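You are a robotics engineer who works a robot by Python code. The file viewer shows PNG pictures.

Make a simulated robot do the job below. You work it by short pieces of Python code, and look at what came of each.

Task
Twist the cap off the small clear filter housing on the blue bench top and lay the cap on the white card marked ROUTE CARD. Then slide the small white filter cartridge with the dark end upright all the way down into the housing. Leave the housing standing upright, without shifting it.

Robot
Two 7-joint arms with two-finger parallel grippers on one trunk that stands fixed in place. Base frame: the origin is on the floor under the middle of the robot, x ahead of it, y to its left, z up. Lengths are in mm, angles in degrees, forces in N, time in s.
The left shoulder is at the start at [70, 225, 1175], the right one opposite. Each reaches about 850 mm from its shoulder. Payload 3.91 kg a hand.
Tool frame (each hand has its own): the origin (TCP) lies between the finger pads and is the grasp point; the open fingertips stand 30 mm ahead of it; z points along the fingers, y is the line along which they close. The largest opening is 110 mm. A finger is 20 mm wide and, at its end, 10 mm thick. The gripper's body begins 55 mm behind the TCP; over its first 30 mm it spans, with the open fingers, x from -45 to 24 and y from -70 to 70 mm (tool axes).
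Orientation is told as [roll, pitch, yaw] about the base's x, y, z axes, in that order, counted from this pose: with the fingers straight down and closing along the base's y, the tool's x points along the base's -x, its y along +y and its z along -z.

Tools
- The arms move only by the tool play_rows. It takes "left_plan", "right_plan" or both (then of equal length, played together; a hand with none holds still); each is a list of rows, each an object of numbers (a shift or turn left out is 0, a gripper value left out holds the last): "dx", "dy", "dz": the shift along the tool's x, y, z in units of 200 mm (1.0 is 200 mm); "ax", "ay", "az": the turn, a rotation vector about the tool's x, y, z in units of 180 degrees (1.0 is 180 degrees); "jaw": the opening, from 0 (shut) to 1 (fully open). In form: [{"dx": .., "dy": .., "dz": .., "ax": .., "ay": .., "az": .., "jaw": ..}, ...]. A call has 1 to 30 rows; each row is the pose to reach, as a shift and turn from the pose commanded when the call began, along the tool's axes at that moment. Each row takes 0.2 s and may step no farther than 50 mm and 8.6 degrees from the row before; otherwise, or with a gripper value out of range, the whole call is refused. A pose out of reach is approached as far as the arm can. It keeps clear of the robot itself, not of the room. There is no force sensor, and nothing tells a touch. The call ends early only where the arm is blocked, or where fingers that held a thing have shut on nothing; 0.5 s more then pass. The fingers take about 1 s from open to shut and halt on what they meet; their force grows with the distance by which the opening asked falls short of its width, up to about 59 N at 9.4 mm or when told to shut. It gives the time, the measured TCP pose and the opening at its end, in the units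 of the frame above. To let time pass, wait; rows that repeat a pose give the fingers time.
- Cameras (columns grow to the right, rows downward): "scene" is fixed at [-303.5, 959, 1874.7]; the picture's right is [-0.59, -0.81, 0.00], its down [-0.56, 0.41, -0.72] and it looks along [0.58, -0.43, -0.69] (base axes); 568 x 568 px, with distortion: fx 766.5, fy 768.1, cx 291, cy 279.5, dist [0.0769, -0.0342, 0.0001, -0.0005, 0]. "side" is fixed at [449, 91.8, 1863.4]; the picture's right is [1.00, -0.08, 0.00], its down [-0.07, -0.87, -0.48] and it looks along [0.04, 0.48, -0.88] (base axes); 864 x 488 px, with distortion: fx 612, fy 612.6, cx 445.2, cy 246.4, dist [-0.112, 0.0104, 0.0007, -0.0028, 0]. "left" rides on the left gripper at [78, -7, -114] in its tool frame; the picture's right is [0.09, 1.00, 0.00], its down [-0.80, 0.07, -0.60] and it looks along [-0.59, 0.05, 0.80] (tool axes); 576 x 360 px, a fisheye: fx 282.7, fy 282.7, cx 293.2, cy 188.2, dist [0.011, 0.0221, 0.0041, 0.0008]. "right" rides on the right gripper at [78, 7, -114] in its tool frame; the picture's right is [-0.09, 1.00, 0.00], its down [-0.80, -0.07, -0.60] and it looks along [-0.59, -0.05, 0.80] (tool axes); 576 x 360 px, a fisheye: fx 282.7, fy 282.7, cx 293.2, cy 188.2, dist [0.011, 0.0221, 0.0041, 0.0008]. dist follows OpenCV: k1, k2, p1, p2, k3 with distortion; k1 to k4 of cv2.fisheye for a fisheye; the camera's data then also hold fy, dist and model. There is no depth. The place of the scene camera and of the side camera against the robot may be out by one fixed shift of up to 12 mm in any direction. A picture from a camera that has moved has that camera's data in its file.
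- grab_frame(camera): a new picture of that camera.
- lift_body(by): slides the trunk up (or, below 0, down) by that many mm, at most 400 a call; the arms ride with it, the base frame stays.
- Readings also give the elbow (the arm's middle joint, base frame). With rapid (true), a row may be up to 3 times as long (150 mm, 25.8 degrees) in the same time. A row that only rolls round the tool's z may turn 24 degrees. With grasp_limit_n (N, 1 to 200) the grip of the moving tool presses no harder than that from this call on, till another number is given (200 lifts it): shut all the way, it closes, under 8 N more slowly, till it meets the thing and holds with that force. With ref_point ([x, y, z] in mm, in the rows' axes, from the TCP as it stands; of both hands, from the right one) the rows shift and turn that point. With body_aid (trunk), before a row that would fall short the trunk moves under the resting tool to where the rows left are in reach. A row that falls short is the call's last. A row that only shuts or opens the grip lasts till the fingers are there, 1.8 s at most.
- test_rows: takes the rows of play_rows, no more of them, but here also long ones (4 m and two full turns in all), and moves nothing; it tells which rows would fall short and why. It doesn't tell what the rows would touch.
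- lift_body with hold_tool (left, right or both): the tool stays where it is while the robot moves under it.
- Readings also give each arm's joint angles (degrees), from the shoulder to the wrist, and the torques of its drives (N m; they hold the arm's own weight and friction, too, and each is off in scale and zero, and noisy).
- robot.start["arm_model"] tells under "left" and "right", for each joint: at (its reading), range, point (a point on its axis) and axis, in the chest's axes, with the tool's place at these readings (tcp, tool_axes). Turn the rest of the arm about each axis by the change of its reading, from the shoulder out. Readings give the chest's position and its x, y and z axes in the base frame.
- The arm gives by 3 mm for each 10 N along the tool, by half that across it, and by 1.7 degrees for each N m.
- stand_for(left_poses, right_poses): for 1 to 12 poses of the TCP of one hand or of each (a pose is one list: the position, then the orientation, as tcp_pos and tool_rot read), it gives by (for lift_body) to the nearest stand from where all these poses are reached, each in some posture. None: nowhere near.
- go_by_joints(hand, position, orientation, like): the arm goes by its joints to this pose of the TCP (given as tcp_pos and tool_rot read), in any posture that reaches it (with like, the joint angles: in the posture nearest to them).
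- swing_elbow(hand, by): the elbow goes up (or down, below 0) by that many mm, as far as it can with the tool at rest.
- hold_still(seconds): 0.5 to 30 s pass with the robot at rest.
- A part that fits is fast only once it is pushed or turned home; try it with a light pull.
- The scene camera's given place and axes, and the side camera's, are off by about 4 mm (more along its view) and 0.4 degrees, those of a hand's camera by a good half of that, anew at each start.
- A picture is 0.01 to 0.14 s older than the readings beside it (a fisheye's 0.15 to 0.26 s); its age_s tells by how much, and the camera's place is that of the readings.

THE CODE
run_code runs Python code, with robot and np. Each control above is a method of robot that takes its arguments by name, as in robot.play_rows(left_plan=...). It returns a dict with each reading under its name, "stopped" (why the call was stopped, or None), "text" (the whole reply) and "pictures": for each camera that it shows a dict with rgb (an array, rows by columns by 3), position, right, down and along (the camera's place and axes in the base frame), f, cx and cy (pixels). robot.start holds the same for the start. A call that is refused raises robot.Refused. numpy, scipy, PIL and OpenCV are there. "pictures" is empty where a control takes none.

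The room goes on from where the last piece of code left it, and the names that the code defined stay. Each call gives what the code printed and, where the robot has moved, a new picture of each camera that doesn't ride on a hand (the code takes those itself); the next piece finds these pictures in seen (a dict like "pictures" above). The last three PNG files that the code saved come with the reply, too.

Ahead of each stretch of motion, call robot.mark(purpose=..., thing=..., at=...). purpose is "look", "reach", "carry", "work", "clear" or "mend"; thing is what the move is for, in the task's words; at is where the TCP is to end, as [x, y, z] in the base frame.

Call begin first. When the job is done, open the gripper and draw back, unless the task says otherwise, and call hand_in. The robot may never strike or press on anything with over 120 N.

Request:
begin()

```text
The code runs in /workdir/runs/start0.
clock: 0.0
left_tcp_pos: [393.9, 463.4, 1137.2]
left_tool_rot: [-0.2, 0.0, 0.0]
left_gripper_width: 110.0
left_joint angles: [-1.2, 135.5, 3.4, 97.6, -83.9, 45.1, 102.1]
left_joint torques: [8.54, 10.25, 4.78, -5.21, 0.03, 0.03, -0.01]
left_elbow: [93.9, 433.9, 1391.1]
right_tcp_pos: [374.1, 34.6, 1214.8]
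right_tool_rot: [-0.1, 0.2, 0.0]
right_gripper_width: 110.1
right_joint angles: [152.3, 3.9, -106.1, 88.7, -83.7, 62.1, 168.9]
right_joint torques: [10.91, 3.63, 3.46, -5.28, 0.16, -0.03, 0.13]
right_elbow: [213.3, -225.3, 1441.1]
trunk travel left (down, up): [-670.0, 270.0]
chest position: [4.0, 2.0, 1175.8]
chest axes: [[1.0, 0.0, -0.003], [0.0, 1.0, -0.002], [0.003, 0.002, 1.0]]
at 0 s; pictures: scene, side
```

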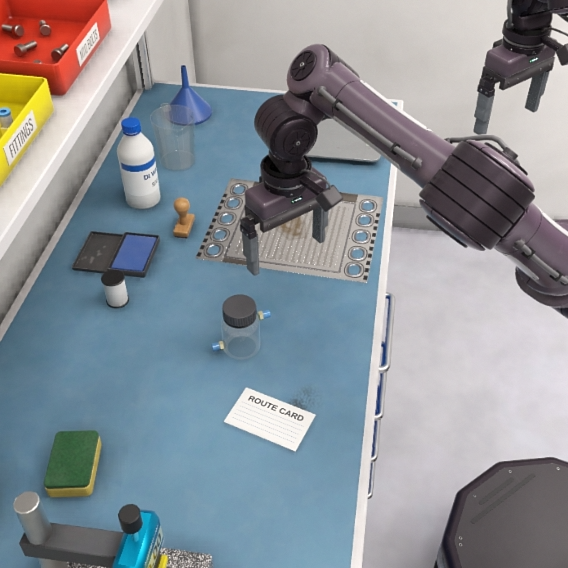

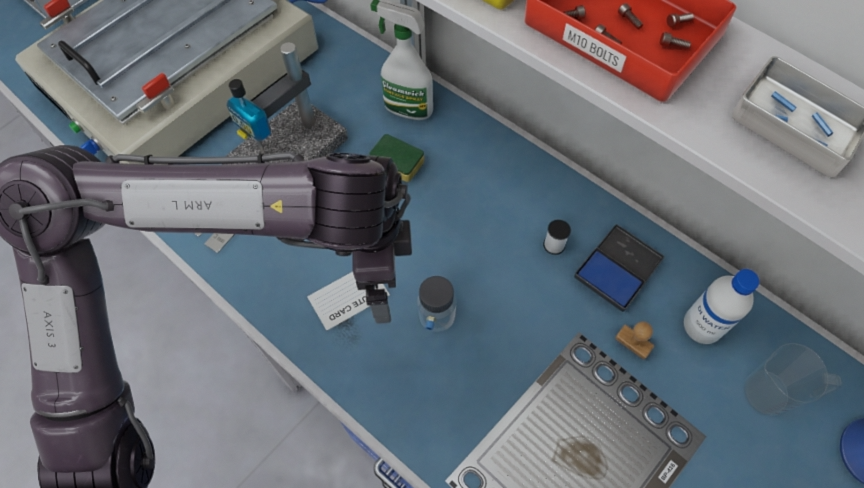

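```python
import cv2, json
from PIL import Image
print(robot.start.keys())
print(robot.start['arm_model'])
P={}
for c in ['scene','side','left','right']:
    r=robot.grab_frame(camera=c)
    P[c]=r['pictures'][c]
    print(c,{k:v for k,v in P[c].items() if k!='rgb'})
def crop(p,x0,y0,x1,y1,s,name):
    im=Image.fromarray(p['rgb'][y0:y1,x0:x1]).resize(((x1-x0)*s,(y1-y0)*s),Image.BICUBIC); im.save(name)
crop(P['scene'],80,250,340,460,4,'a.png')
crop(P['side'],290,200,600,360,4,'b.png')
Image.fromarray(np.vstack([P['left']['rgb'],P['right']['rgb']])).resize((1152,1440),Image.BICUBIC).save('c.png')
```

```text
dict_keys(['stopped', 'text', 'clock', 'left_tcp_pos', 'left_tool_rot', 'left_gripper_width', 'left_joint angles', 'left_joint torques', 'left_elbow', 'right_tcp_pos', 'right_tool_rot', 'right_gripper_width', 'right_joint angles', 'right_joint torques', 'right_elbow', 'trunk travel left (down, up)', 'chest position', 'chest axes', 'pictures', 'arm_model'])
{'left': {'at': [-1.18, 135.49, 3.39, 97.61, -83.86, 45.11, 102.11], 'range': [[-66.0, 170.0], [-23.0, 147.0], [-147.0, 147.0], [2.0, 144.0], [-84.0, 84.0], [-115.0, 115.0], [-172.0, 172.0]], 'point': [[66.5, 152.6, 0.7], [66.5, 222.6, 0.8], [67.6, 285.6, 65.1], [90.2, 431.7, 215.6], [374.8, 407.1, 209.6], [386.2, 459.2, 156.9], [386.5, 459.4, 101.9]], 'axis': [[0.0, -1.0, -0.002], [0.9998, 0.0, -0.0176], [-0.0126, -0.6996, -0.7144], [0.0467, 0.7133, -0.6993], [-0.1447, -0.6879, -0.7113], [-0.9777, 0.21, -0.0042], [-0.005, -0.0031, 1.0]], 'slides': [False, False, False, False, False, False, False], 'tcp': [387.2, 459.8, -33.1], 'tool_axes': [[-1.0, 0.0002, -0.005], [0.0001, 1.0, 0.0031], [0.005, 0.0031, -1.0]]}, 'right': {'at': [152.33, 3.94, -106.06, 88.68, -83.71, 62.14, 168.9], 'range': [[-66.0, 170.0], [-23.0, 147.0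], [-147.0, 147.0], [2.0, 144.0], [-84.0, 84.0], [-115.0, 115.0], [-172.0, 172.0]], 'point': [[66.5, -157.4, 0.1], [66.5, -227.4, -0.1], [107.9, -233.7, 79.6], [210.2, -229.3, 264.0], [300.9, 41.6, 268.4], [366.1, 28.9, 233.7], [366.4, 29.1, 178.7]], 'axis': [[0.0, -1.0, -0.002], [0.8871, 0.0009, -0.4617], [0.4606, -0.0704, 0.8848], [-0.8437, 0.2751, 0.4611], [0.4541, -0.0926, 0.8861], [0.1923, 0.9813, 0.004], [0.0051, 0.0031, -1.0]], 'slides': [False, False, False, False, False, False, False], 'tcp': [367.1, 29.5, 43.7], 'tool_axes': [[-1.0, -0.0001, -0.0051], [-0.0001, 1.0, 0.0031], [0.0051, 0.0031, -1.0]]}}
scene {'position': array([-303.5,  959. , 1874.7]), 'right': array([-0.5915, -0.8063,  0.    ]), 'down': array([-0.5575,  0.409 , -0.7225]), 'along': array([ 0.5825, -0.4274, -0.6914]), 'f': 766.5, 'cx': 291.0, 'cy': 279.5, 'fy': 768.1, 'dist': array([ 0.0769, -0.0342,  0.0001, -0.0005,  0.    ]), 'model': 'radial', 'age_s': 0.09}
side {'position': array([ 449. ,   91.8, 1863.4]), 'right': array([ 0.9965, -0.0839,  0.    ]), 'down': array([-0.0735, -0.8728, -0.4825]), 'along': array([ 0.0405,  0.4808, -0.8759]), 'f': 612.0, 'cx': 445.2, 'cy': 246.4, 'fy': 612.6, 'dist': array([-0.112 ,  0.0104,  0.0007, -0.0028,  0.    ]), 'model': 'radial', 'age_s': 0.086}
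left {'position': array([ 315.8,  457.5, 1252. ]), 'right': array([-8.810e-02,  9.961e-01,  2.000e-04]), 'down': array([0.8029, 0.0709, 0.5919]), 'along': array([ 0.5896,  0.0523, -0.8061]), 'f': 282.7, 'cx': 293.2, 'cy': 188.2, 'fy': 282.7, 'dist': array([0.011 , 0.0221, 0.0041, 0.0008]), 'model': 'fisheye', 'age_s': 0.221}
right {'position': array([ 298.6,   40.3, 1329.5]), 'right': array([ 0.0869,  0.9962, -0.002 ]), 'down': array([ 0.801 , -0.0687,  0.5946]), 'along': array([ 0.5923, -0.0532, -0.804 ]), 'f': 282.7, 'cx': 293.2, 'cy': 188.2, 'fy': 282.7, 'dist': array([0.011 , 0.0221, 0.0041, 0.0008]), 'model': 'fisheye', 'age_s': 0.21}
at 0 s; pictures: a.png, b.png, c.png
```

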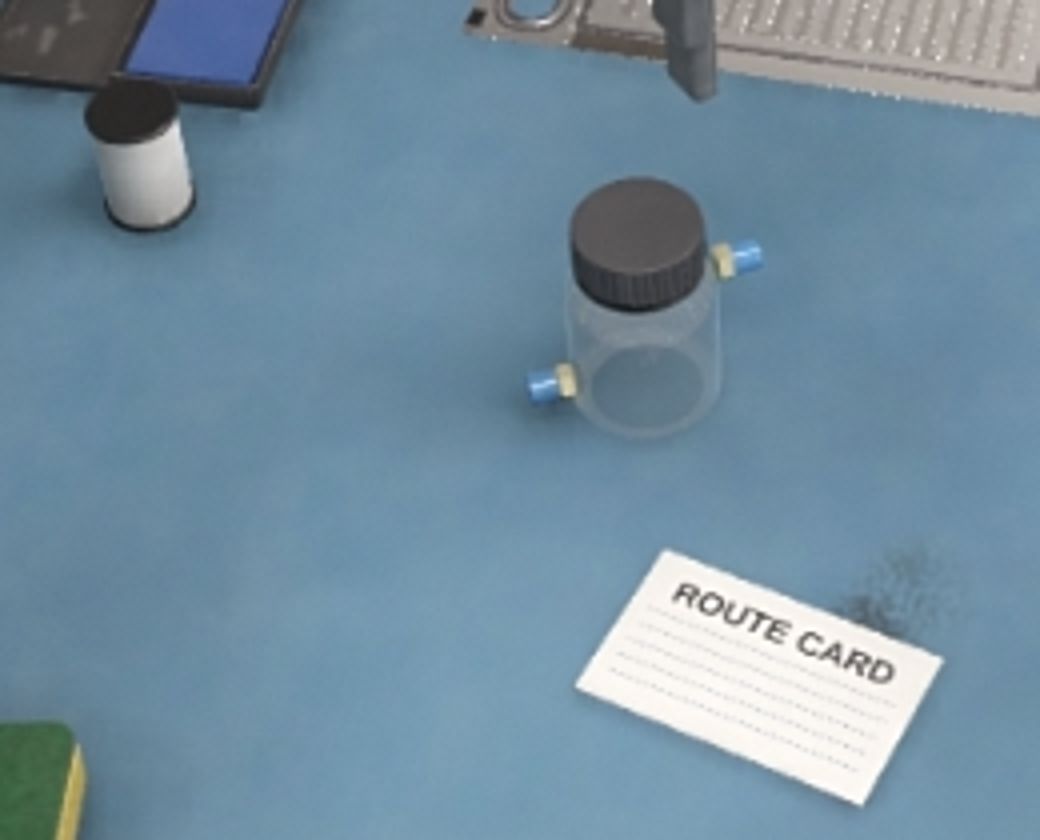

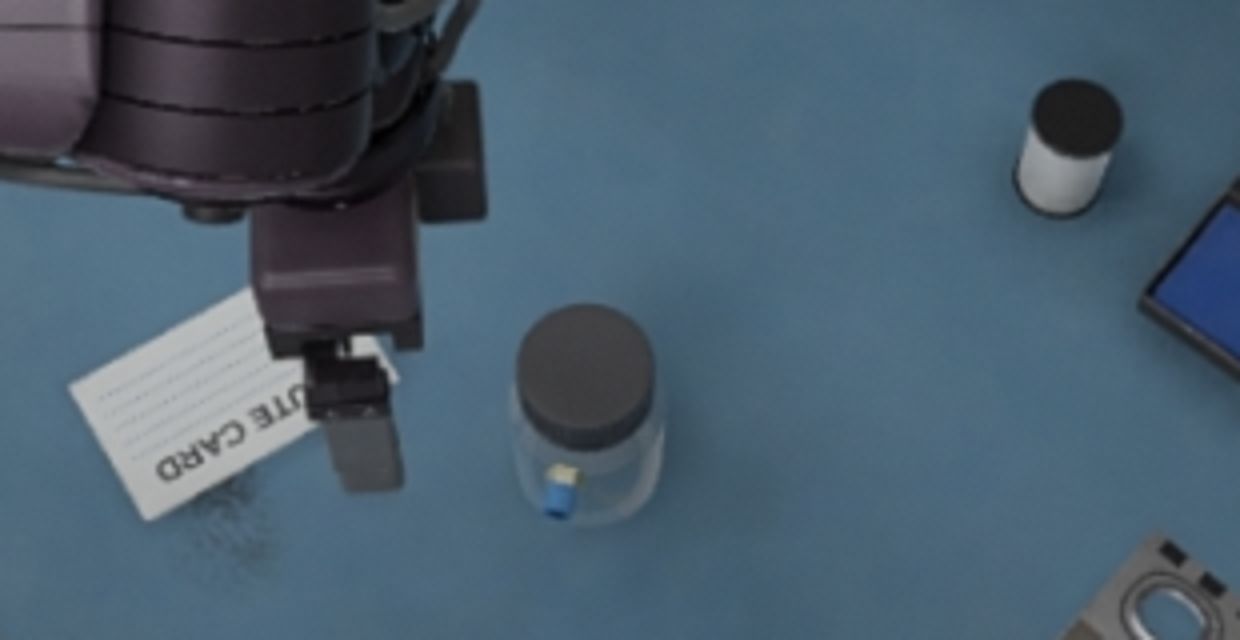

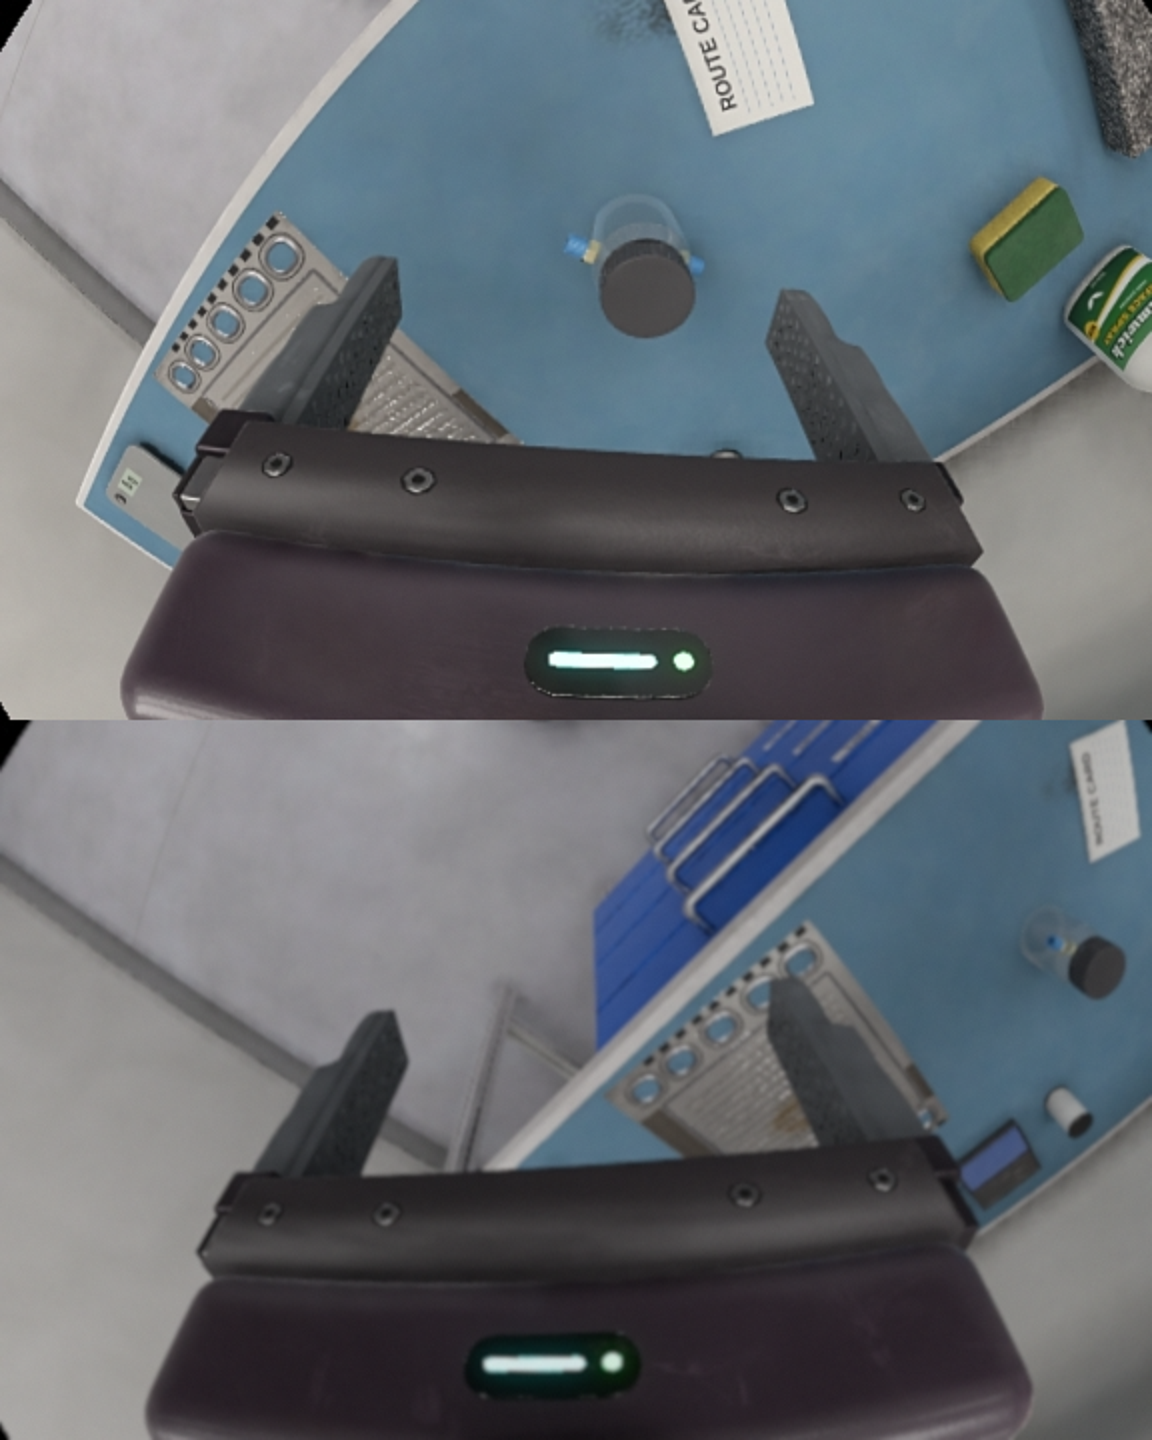

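```python
from scipy.spatial.transform import Rotation as Rot
from scipy.optimize import least_squares
def K(p): return np.array([[p['f'],0,p['cx']],[0,p.get('fy',p['f']),p['cy']],[0,0,1.]])
def Rc(p):
    M=np.array([p['right'],p['down'],p['along']]).T
    u,s,vt=np.linalg.svd(M); return u@vt
def ray(p,uv):
    pt=np.array([[uv]],float)
    if p['model']=='fisheye': n=cv2.fisheye.undistortPoints(pt,K(p),np.array(p['dist'],float))[0,0]
    else: n=cv2.undistortPoints(pt,K(p),np.array(p['dist'],float))[0,0]
    d=Rc(p)@np.array([n[0],n[1],1]); return np.array(p['position'],float),d/np.linalg.norm(d)
def proj(p,X):
    X=np.atleast_2d(np.array(X,float)); Y=(X-p['position'])@Rc(p)
    if p['model']=='fisheye': o=cv2.fisheye.projectPoints(Y.reshape(-1,1,3),np.zeros(3),np.zeros(3),K(p),np.array(p['dist'],float))[0]
    else: o=cv2.projectPoints(Y.reshape(-1,1,3),np.zeros(3),np.zeros(3),K(p),np.array(p['dist'],float))[0]
    return o.reshape(-1,2)
def tri(obs):
    A=np.zeros((3,3));b=np.zeros(3);rs=[]
    for p,uv in obs:
        o,d=ray(p,uv);M=np.eye(3)-np.outer(d,d);A+=M;b+=M@o;rs.append((o,M))
    X=np.linalg.solve(A,b); return X.round(1),[round(float(np.linalg.norm(M@(X-o))),1) for o,M in rs]
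def onz(p,uv,z):
    o,d=ray(p,uv); return (o+d*(z-o[2])/d[2]).round(1)
sc=lambda x,y:(P['scene'],(80+(x+.5)/4-.5,250+(y+.5)/4-.5))
sd=lambda x,y:(P['side'],(290+(x+.5)/4-.5,200+(y+.5)/4-.5))
lf=lambda x,y:(P['left'],((x+.5)/2-.5,(y+.5)/2-.5))
rt=lambda x,y:(P['right'],((x+.5)/2-.5,(y-720+.5)/2-.5))
print('cap top',tri([sc(637,224),sd(585,367),lf(647,294),rt(1103,968)]))
print('cap top',tri([sc(637,224),sd(585,367)]))
print('cart top',tri([sc(131,111),sd(1077,118),rt(1079,1126)]))
print('card c1',tri([sc(667,549),sd(399,379),lf(716,135),rt(1092,862)]))
print('card c2',tri([sc(943,660),sd(148,521),rt(1070,743)]))
print('card c3',tri([sc(864,805),sd(69,387)]))
print('card c4',tri([sc(576,686),lf(814,104),rt(1140,837)]))
print('port hi',tri([sc(757,254),sd(558,510),lf(571,244)]))
print('port lo',tri([sc(530,388),lf(703,268)]))
crop(P['left'],260,80,380,190,8,'a.png')
crop(P['right'],490,70,576,220,8,'b.png')
crop(P['scene'],200,280,290,370,10,'c.png')
```

```text
cap top (array([467.9, 503.7, 958.4]), [3.4, 3.0, 2.7, 3.6])
cap top (array([467.2, 503.2, 963. ]), [2.0, 2.0])
cart top (array([699.5, 625.1, 917.7]), [1.9, 3.5, 2.2])
card c1 (array([387. , 549.5, 863.9]), [4.1, 1.7, 3.4, 3.2])
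card c2 (array([275.5, 489.3, 861.9]), [3.2, 3.7, 2.8])
card c3 (array([237.9, 556.5, 865.7]), [3.0, 3.0])
card c4 (array([352.4, 615.5, 863. ]), [3.6, 3.4, 3.1])
port hi (array([451.4, 457. , 929.3]), [4.1, 2.2, 2.8])
port lo (array([477.3, 554.9, 886.6]), [1.7, 1.7])
at 0 s; pictures: a.png, b.png, c.png
```

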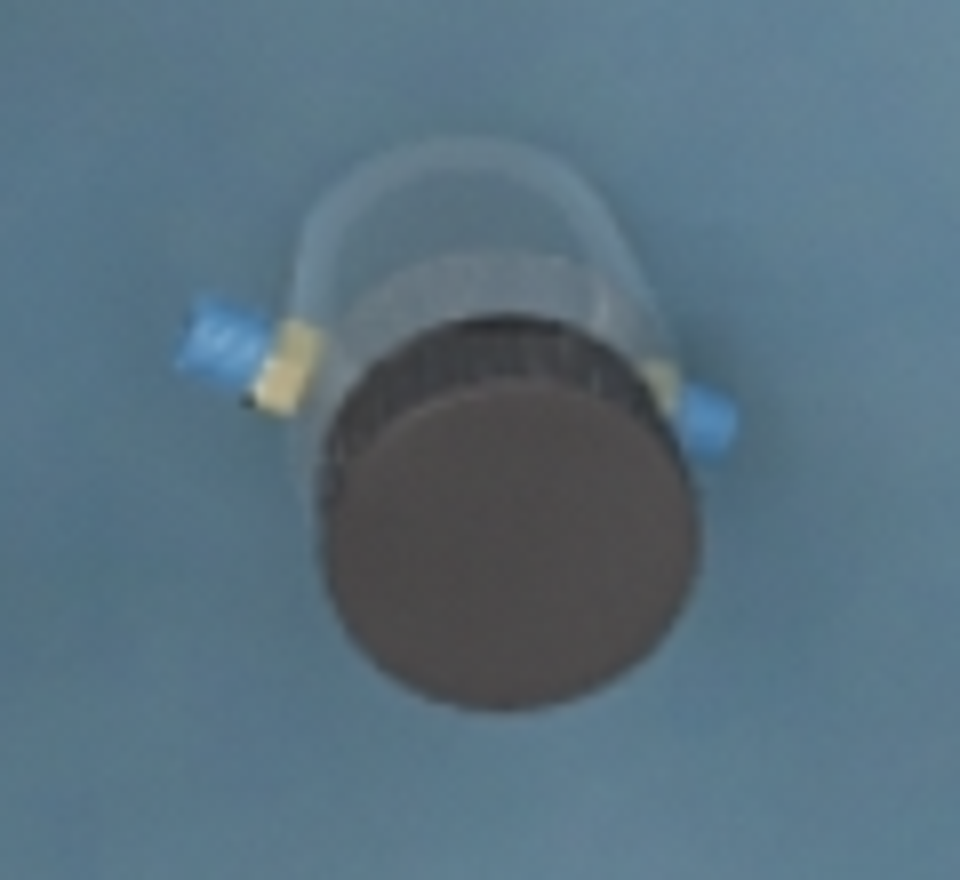

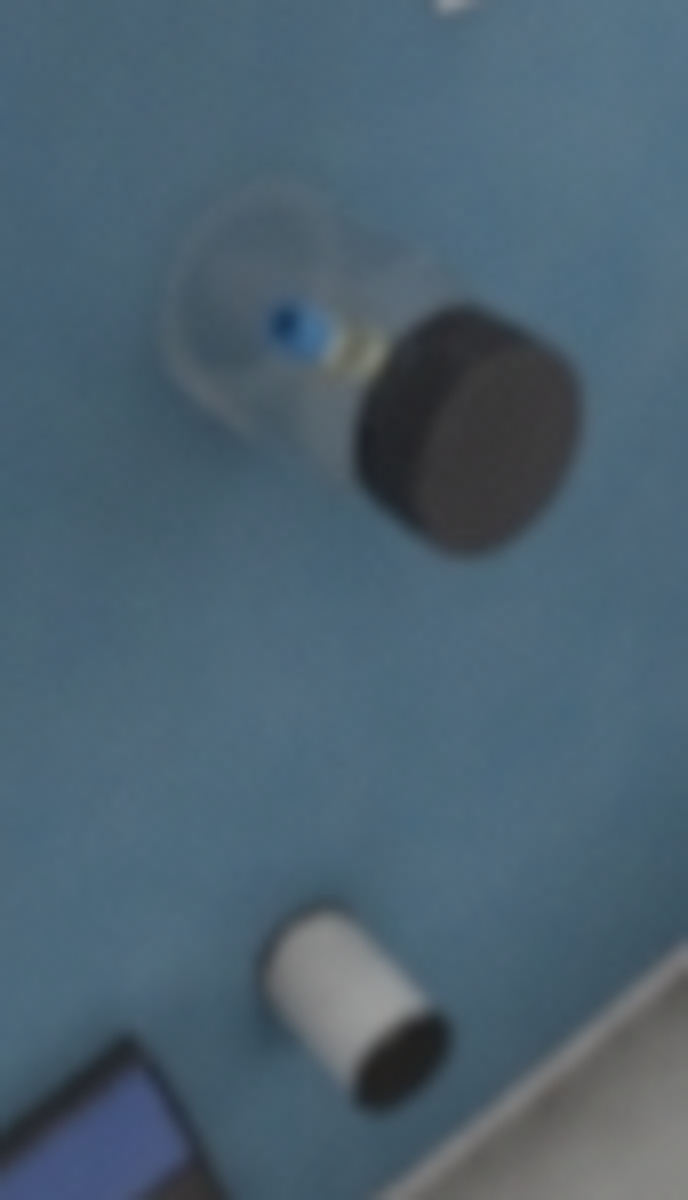

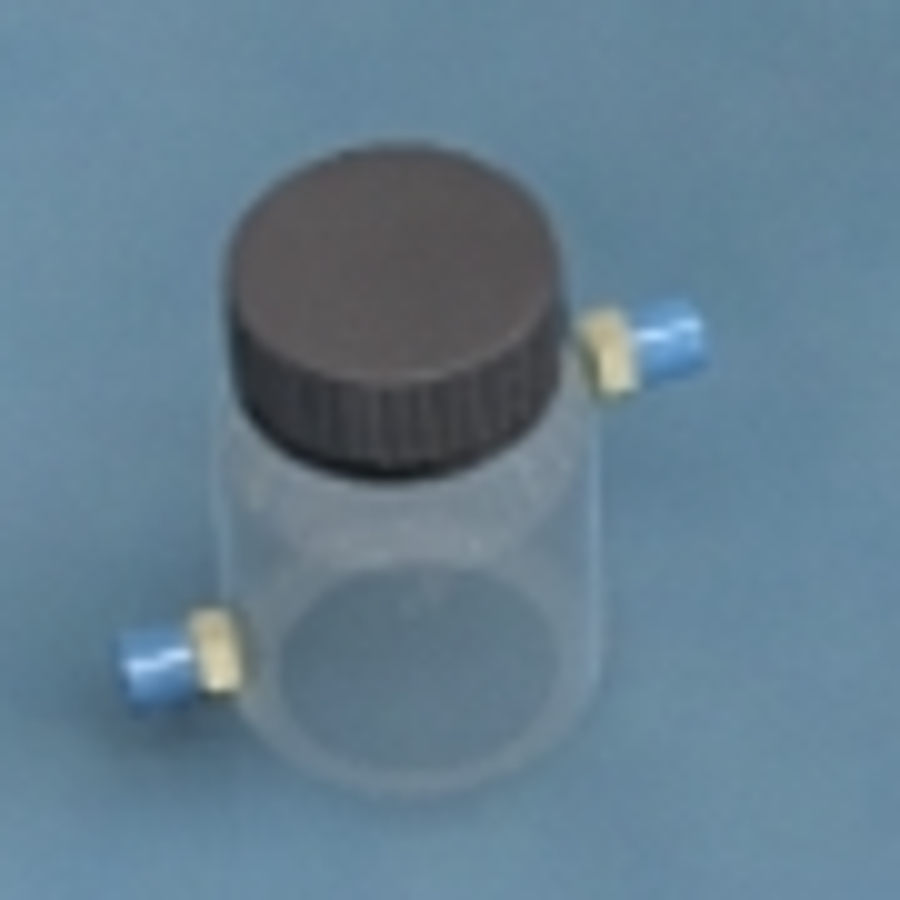

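```python
crop(P['scene'],180,160,400,300,5,'a.png')
crop(P['side'],430,310,730,488,4,'b.png')
crop(P['right'],290,80,490,230,6,'c.png')
```

```text
at 0 s; pictures: a.png, b.png, c.png
```

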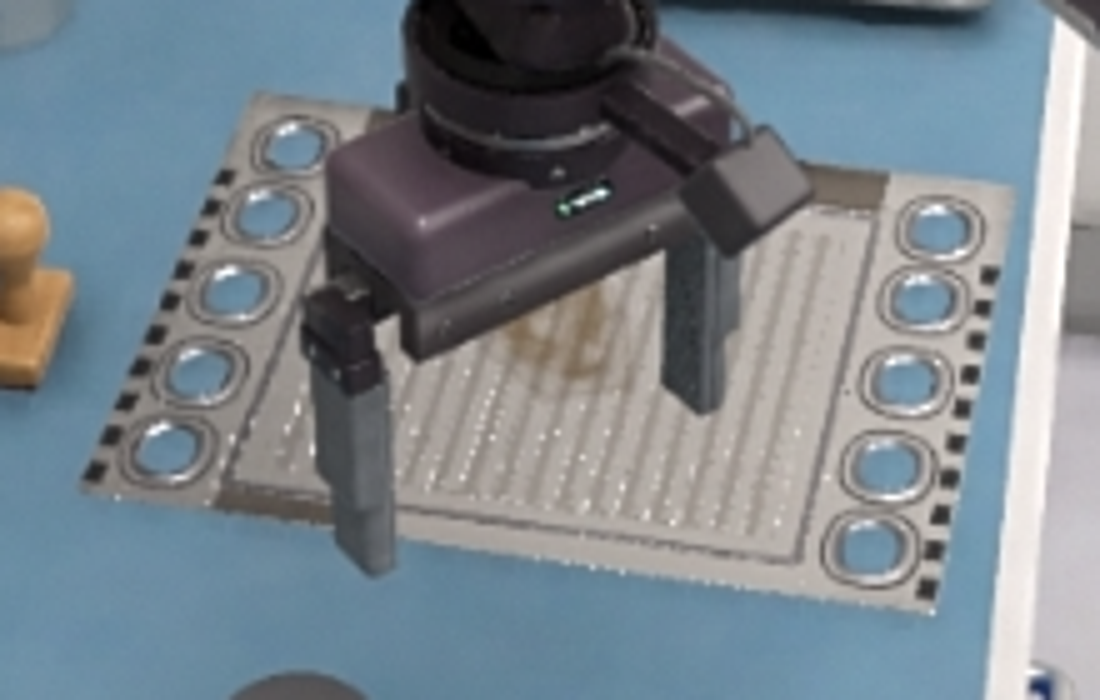

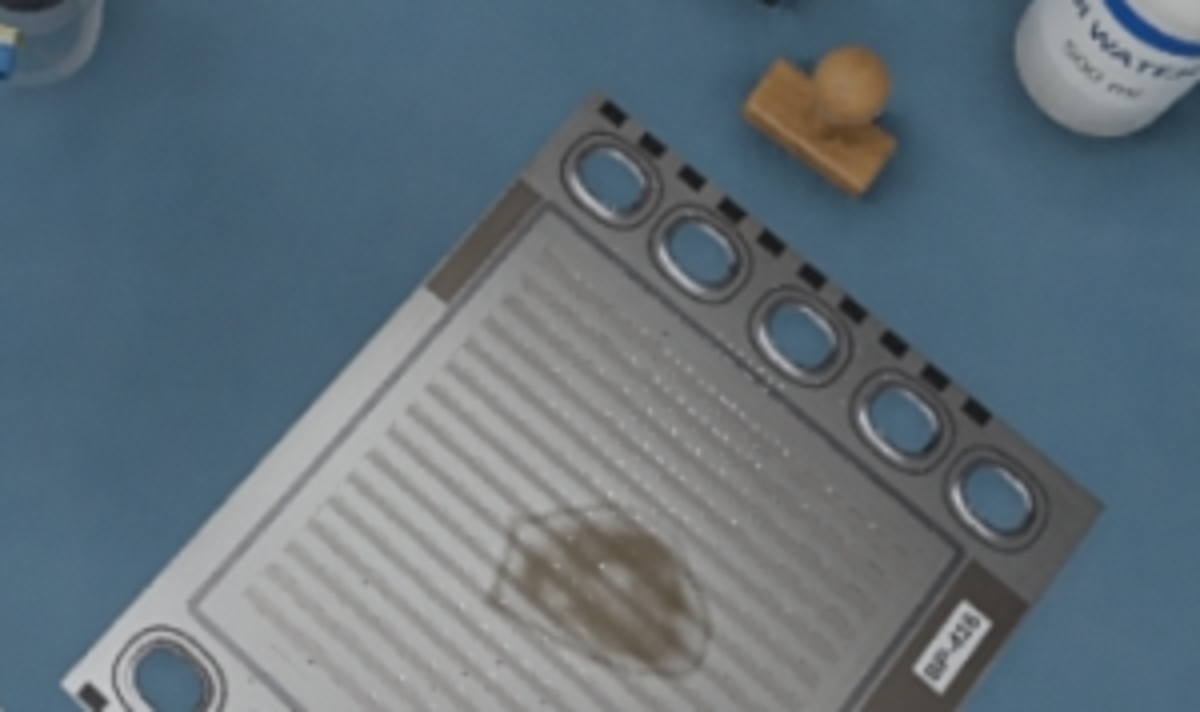

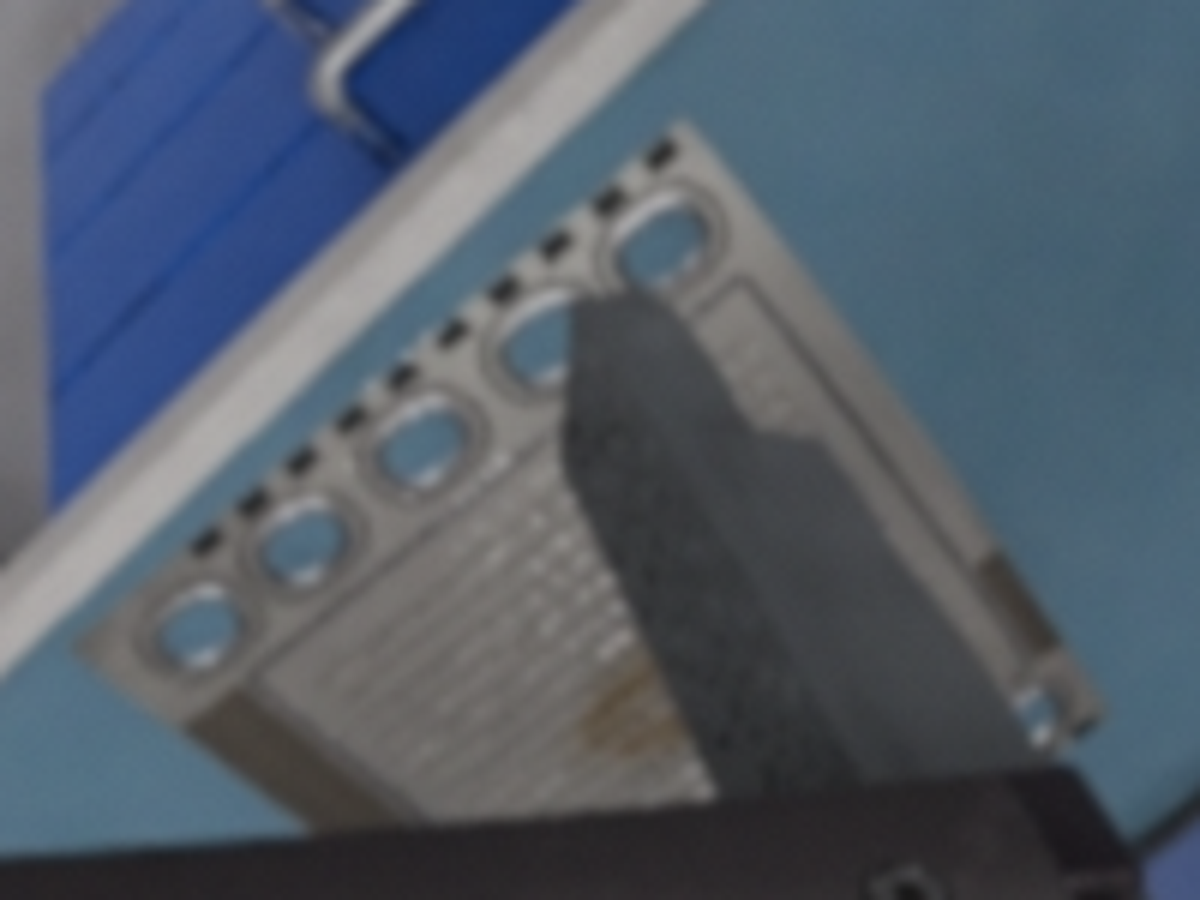

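```python
crop(P['scene'],0,0,568,568,2,'d.png')
crop(P['side'],0,0,864,488,2,'e.png')
crop(P['left'],30,90,200,270,6,'f.png')
```

```text
at 0 s; pictures: d.png, e.png, f.png
```

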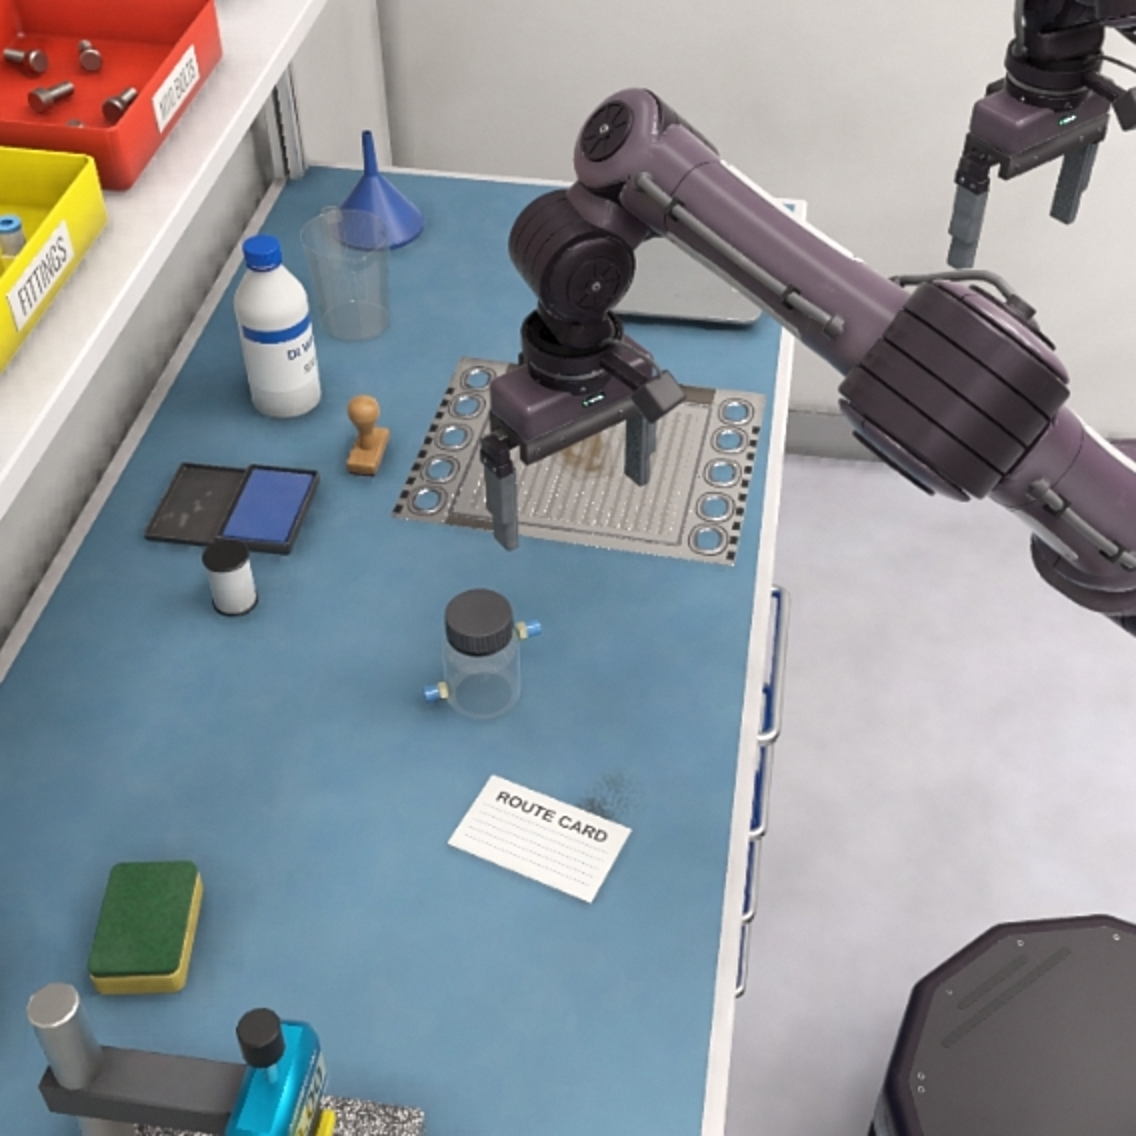

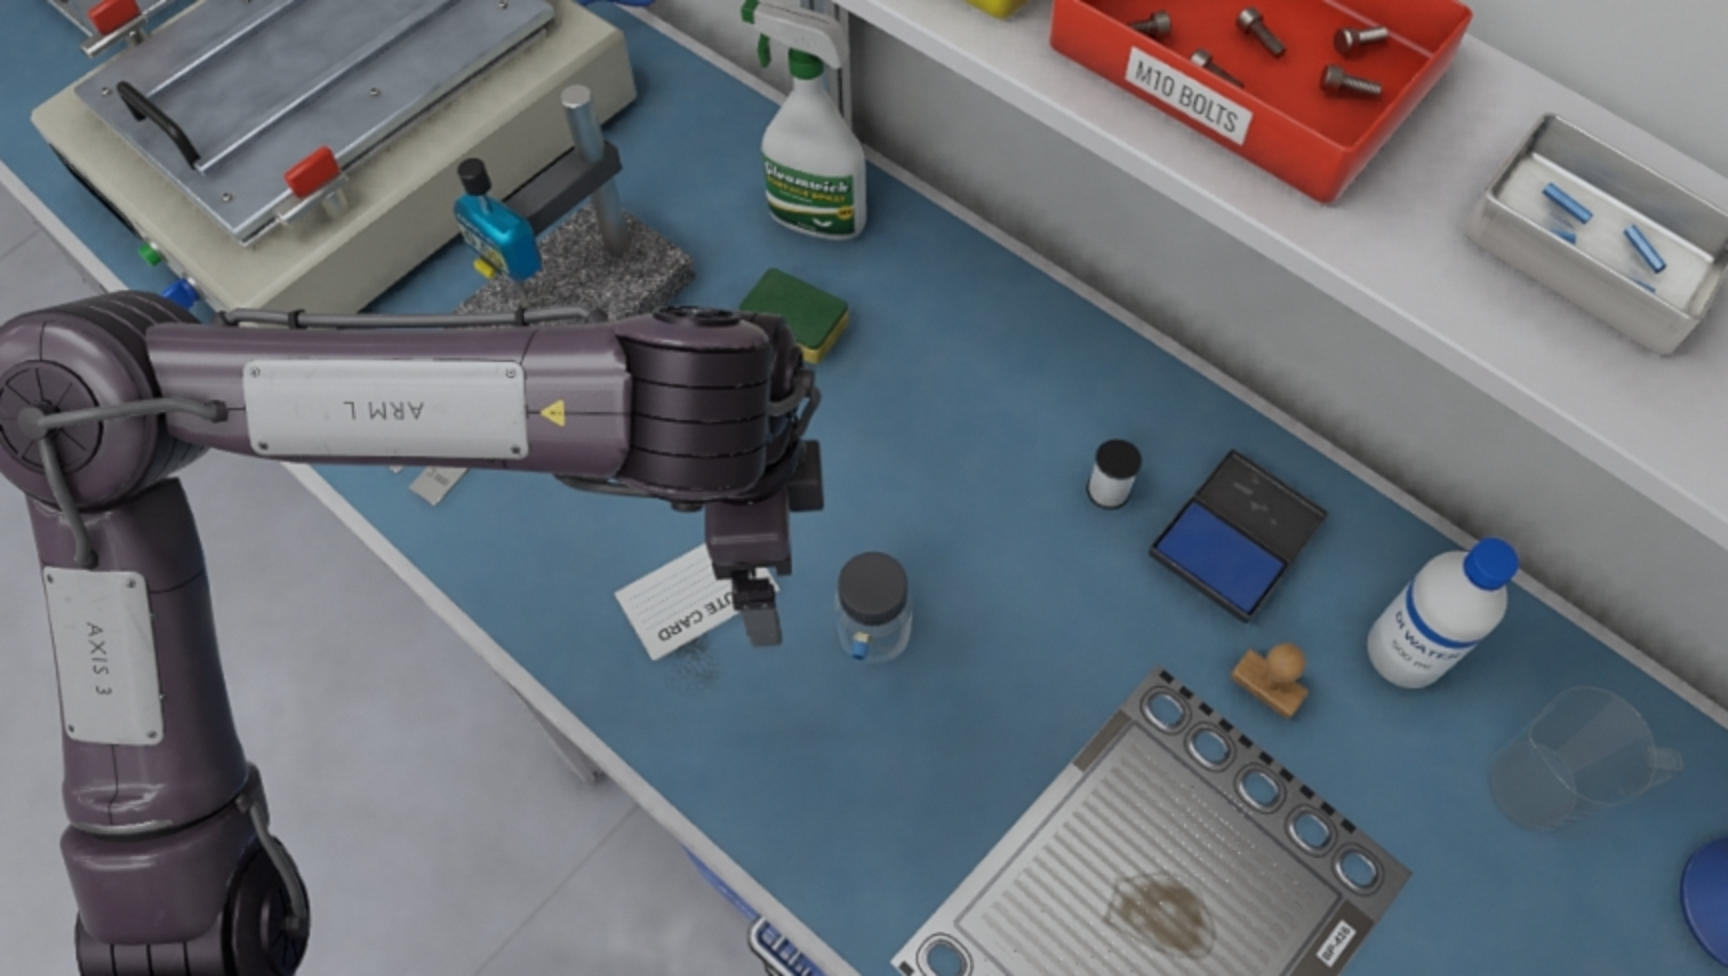

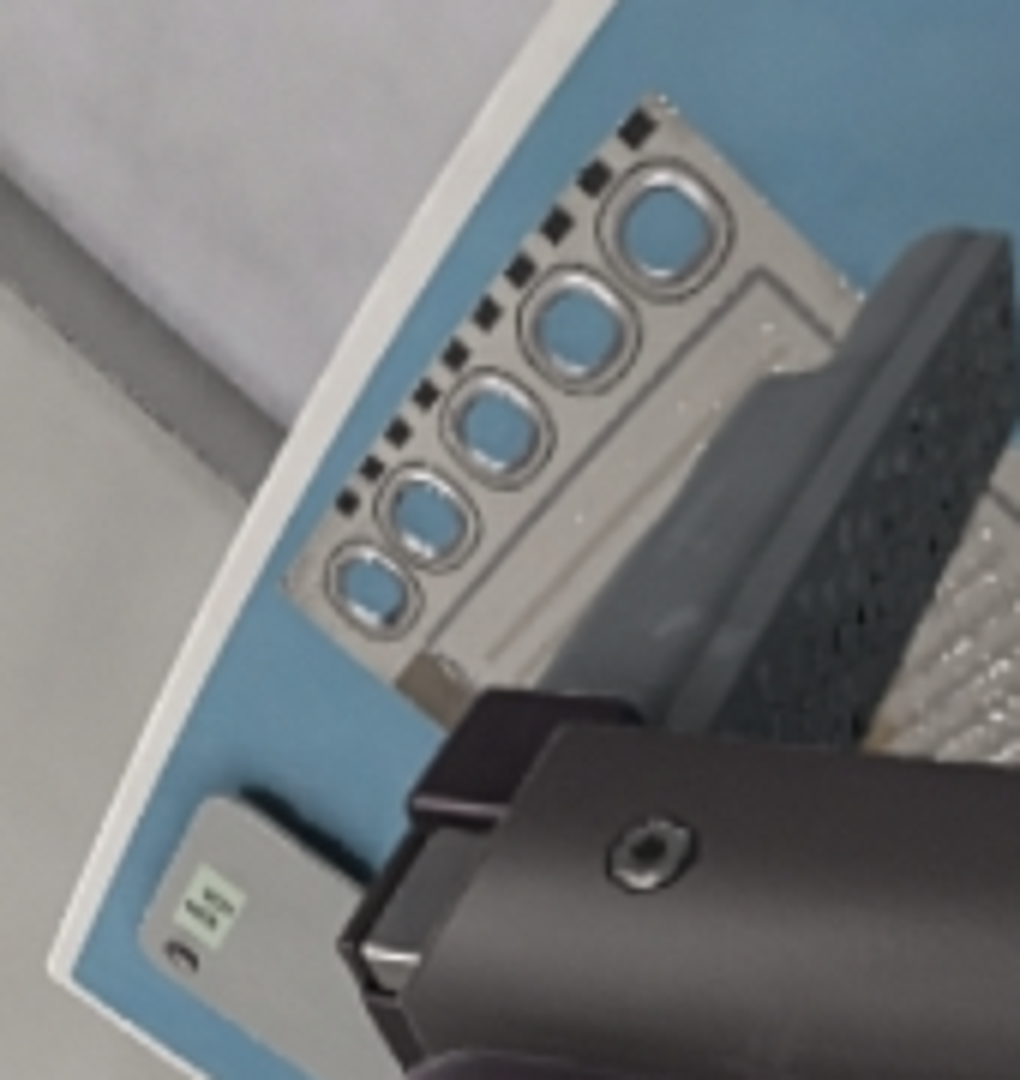

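```python
def cp(p,x0,y0,s): return lambda x,y:(p,(x0+(x+.5)/s-.5,y0+(y+.5)/s-.5))
for c in P: P[c]['name']=c
sa=cp(P['scene'],180,160,5); sb=cp(P['side'],430,310,4); rc=cp(P['right'],290,80,6); lf6=cp(P['left'],30,90,6)
s2=cp(P['scene'],0,0,2); d2=cp(P['side'],0,0,2); l8=cp(P['left'],260,80,8); r8=cp(P['right'],490,70,8); s10=cp(P['scene'],200,280,10)
F={'n1':[sa(927,588),lf6(636,126),rc(659,155),sb(92,697)],
'n5':[sa(955,442),lf6(487,313),rc(452,333)],
'n10':[sa(990,273),lf6(346,502),rc(206,542)],
'f1':[sa(96,471),sb(613,112),rc(1086,724)],
'f5':[sa(156,333),sb(771,242)],
'f10':[sa(225,177),sb(976,411)],
'c1':[sc(667,549),sd(399,379),lf(716,135),rt(1092,862)],
'c2':[sc(943,660),sd(148,521),rt(1070,743)],
'c3':[sc(864,805),sd(69,387),rt(1122,720)][:2],
'c4':[sc(576,686),lf(814,104),rt(1140,837)],
'cap':[s10(394,263),sd(585,367),l8(512,546),r8(497,447)],
'cart':[sc(131,111),sd(1077,118),r8(402,1062)],
}
flat=['n1','n5','n10','f1','f5','f10','c1','c2','c3','c4']
CAM={c:np.zeros(6) for c in P}; SH=np.zeros(3)
def corr(p,cam=None,sh=None):
    cam=CAM if cam is None else cam; sh=SH if sh is None else sh
    v=cam[p['name']]; R=Rc(p); q=dict(p)
    q['position']=p['position']+R@v[:3]+(sh if p['name'] in('scene','side') else 0)
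    R2=R@Rot.from_rotvec(np.radians(v[3:])).as_matrix()
    q['right'],q['down'],q['along']=R2.T; return q
def BA(F,flat,known=[]):
    names=list(F); cs=['scene','side','left','right']
    x0=np.concatenate([np.zeros(27),[862]]+[tri(F[n])[0] for n in names])
    def res(x):
        cam={c:x[6*i:6*i+6] for i,c in enumerate(cs)}; sh=x[24:27]; r=[]
        for c in cs:
            k=1 if c in('scene','side') else .55
            r+=list(cam[c]/(k*np.array([2.3,2.3,4,.25,.25,.25])))
        r+=list(sh/6); cache={}
        def cc(p):
            if id(p) not in cache: cache[id(p)]=corr(p,cam,sh)
            return cache[id(p)]
        for i,n in enumerate(names):
            X=x[28+3*i:31+3*i]
            for p,uv in F[n]: r+=list((proj(cc(p),X)[0]-uv)/.4)
            if n in flat: r.append((X[2]-x[27]-(0.5 if n[0]=='c' else 1.5))/.7)
        for X,(p,uv),s in known: r+=list((proj(cc(p),X)[0]-uv)/s)
        return np.array(r)
    s=least_squares(res,x0); x=s.x; sd_=np.sqrt(np.diag(np.linalg.inv(s.jac.T@s.jac)))
    print('rms',np.sqrt(np.mean(s.fun**2)),'bench',x[27].round(1),sd_[27].round(1),'shift',x[24:27].round(1))
    for i,c in enumerate(cs): CAM[c]=x[6*i:6*i+6]; print(c,CAM[c].round(2))
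    SH[:]=x[24:27]
    out={n:x[28+3*i:31+3*i] for i,n in enumerate(names)}
    for i,n in enumerate(names): print(n,out[n].round(1),sd_[28+3*i:31+3*i].round(1))
    return out
X=BA(F,flat)
ct=lambda obs:tri([(corr(p),uv) for p,uv in obs])
oz=lambda o,z:onz(corr(o[0]),o[1],z)
print('label',ct([s2(154,100),d2(1133,46)]),ct([s2(199,75),d2(1242,145)]))
print('bin foot',ct([s2(127,188),d2(1055,50)]),ct([s2(222,57),d2(1330,203)]))
for uv in [(806,203),(762,640),(727,1100)]: print('edge',oz(s2(*uv),862))
print('pad',[oz(d2(*uv),875) for uv in [(1150,549),(1247,620),(1326,513),(1234,451)]])
print('port hi',ct([s10(705,335),sd(558,510),l8(190,330),r8(287,322)]),'lo',ct([s10(125,672),l8(735,425)]))
print('gauge post',ct([s2(55,1005),d2(576,96)]),ct([s2(259,1027),d2(471,168)]))
```

```text
rms 0.53271494233283 bench 860.1 2.3 shift [ 2.6  4.3 -1.9]
scene [-1.7   0.69 -1.75  0.05  0.07  0.06]
side [ 0.2   1.18 -1.34 -0.17 -0.11 -0.18]
left [-1.15  0.44  1.7  -0.05 -0.01 -0.16]
right [ 0.81 -0.62 -2.44 -0.04  0.02  0.01]
n1 [473.7 218.6 861.2] [1.6 1.2 2.3]
n5 [531.6 154.9 861.3] [1.8 1.3 2.4]
n10 [603.2  74.7 861.8] [2.1 1.5 2.4]
f1 [719.2 441.  861.4] [2.3 1.5 2.4]
f5 [777.2 376.8 861.7] [2.5 1.5 2.4]
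f10 [849.1 296.7 861.6] [2.8 1.5 2.4]
c1 [388.2 551.3 861.4] [1.5 1.6 2.4]
c2 [276.1 491.8 860.4] [1.5 1.5 2.3]
c3 [240.1 558.4 860.8] [1.5 1.6 2.4]
c4 [353.5 618.1 861. ] [1.5 1.8 2.4]
cap [469.7 505.5 958.5] [1.6 1.4 2.1]
cart [699.6 628.5 917.5] [2.2 1.9 2.4]
label (array([ 632.6,  630.8, 1385.6]), [1.3, 1.3]) (array([ 689.2,  573.7, 1363. ]), [0.1, 0.1])
bin foot (array([ 598.8,  672.3, 1349.7]), [0.1, 0.1]) (array([ 733.9,  537.1, 1350.1]), [2.1, 2.1])
edge [ 905.3 -270.3  862. ]
edge [370.6 269.5 862. ]
edge [ 56.1 578.2 862. ]
pad [array([723.5, 556.8, 875. ]), array([797.4, 480.9, 875. ]), array([895.4, 579.6, 875. ]), array([822.7, 652. , 875. ])]
port hi (array([453.7, 456.3, 925.7]), [1.5, 1.7, 0.2, 0.3]) lo (array([482.5, 556.5, 878.9]), [0.6, 0.6])
gauge post (array([ 239.4,  932.8, 1097.3]), [0.6, 0.6]) (array([ 155.9,  849.6, 1102.8]), [0.3, 0.3])
at 0 s; pictures: none, as the robot has not moved
```

```python
def circ(c,r,z,n=90):
    t=np.linspace(0,2*np.pi,n); return np.c_[c[0]+r*np.cos(t),c[1]+r*np.sin(t),np.full(n,z)]
def over(p,center,half,s,curves,gain=1.0):
    q=corr(p); u=proj(q,center)[0]; H,W=p['rgb'].shape[:2]
    x0=int(np.clip(u[0]-half,0,W-2*half)); y0=int(np.clip(u[1]-half,0,H-2*half))
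    im=cv2.resize(p['rgb'][y0:y0+2*half,x0:x0+2*half],None,fx=s,fy=s,interpolation=cv2.INTER_CUBIC)
    if gain!=1: im=np.clip((im.astype(float)-im.mean())*gain+128,0,255).astype(np.uint8)
    im=np.ascontiguousarray(im)
    for k,C in enumerate(curves):
        v=(proj(q,C)-[x0,y0]+.5)*s-.5
        for a in v: cv2.circle(im,(int(round(a[0])),int(round(a[1]))),1,[(255,0,0),(0,255,0),(255,255,0),(255,0,255),(0,255,255),(255,128,0)][k%6],-1)
    print(p['name'],'origin',x0,y0,'scale',s)
    return im
H=X['cap'][:2].copy(); C=X['cart'][:2].copy()
cur=[circ(H,27.5,958.5),circ(H,27.5,938),circ(H,33,860),circ(H,33,930),circ(H,24,864)]
ims=[over(P[c],[*H,910],50,6,cur,1.8) for c in P]
Image.fromarray(np.vstack([np.hstack(ims[:2]),np.hstack(ims[2:])])).save('a.png')
cur=[circ(C,20.5,917.5),circ(C,20.5,860)]
ims=[over(P[c],[*C,890],30,10,cur,1.3) for c in P]
Image.fromarray(np.vstack([np.hstack(ims[:2]),np.hstack(ims[2:])])).save('b.png')
```

```text
scene origin 190 276 scale 6
side origin 386 253 scale 6
left origin 270 80 scale 6
right origin 476 65 scale 6
scene origin 84 258 scale 10
side origin 526 206 scale 10
left origin 334 213 scale 10
right origin 503 165 scale 10
at 0 s; pictures: a.png, b.png
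```

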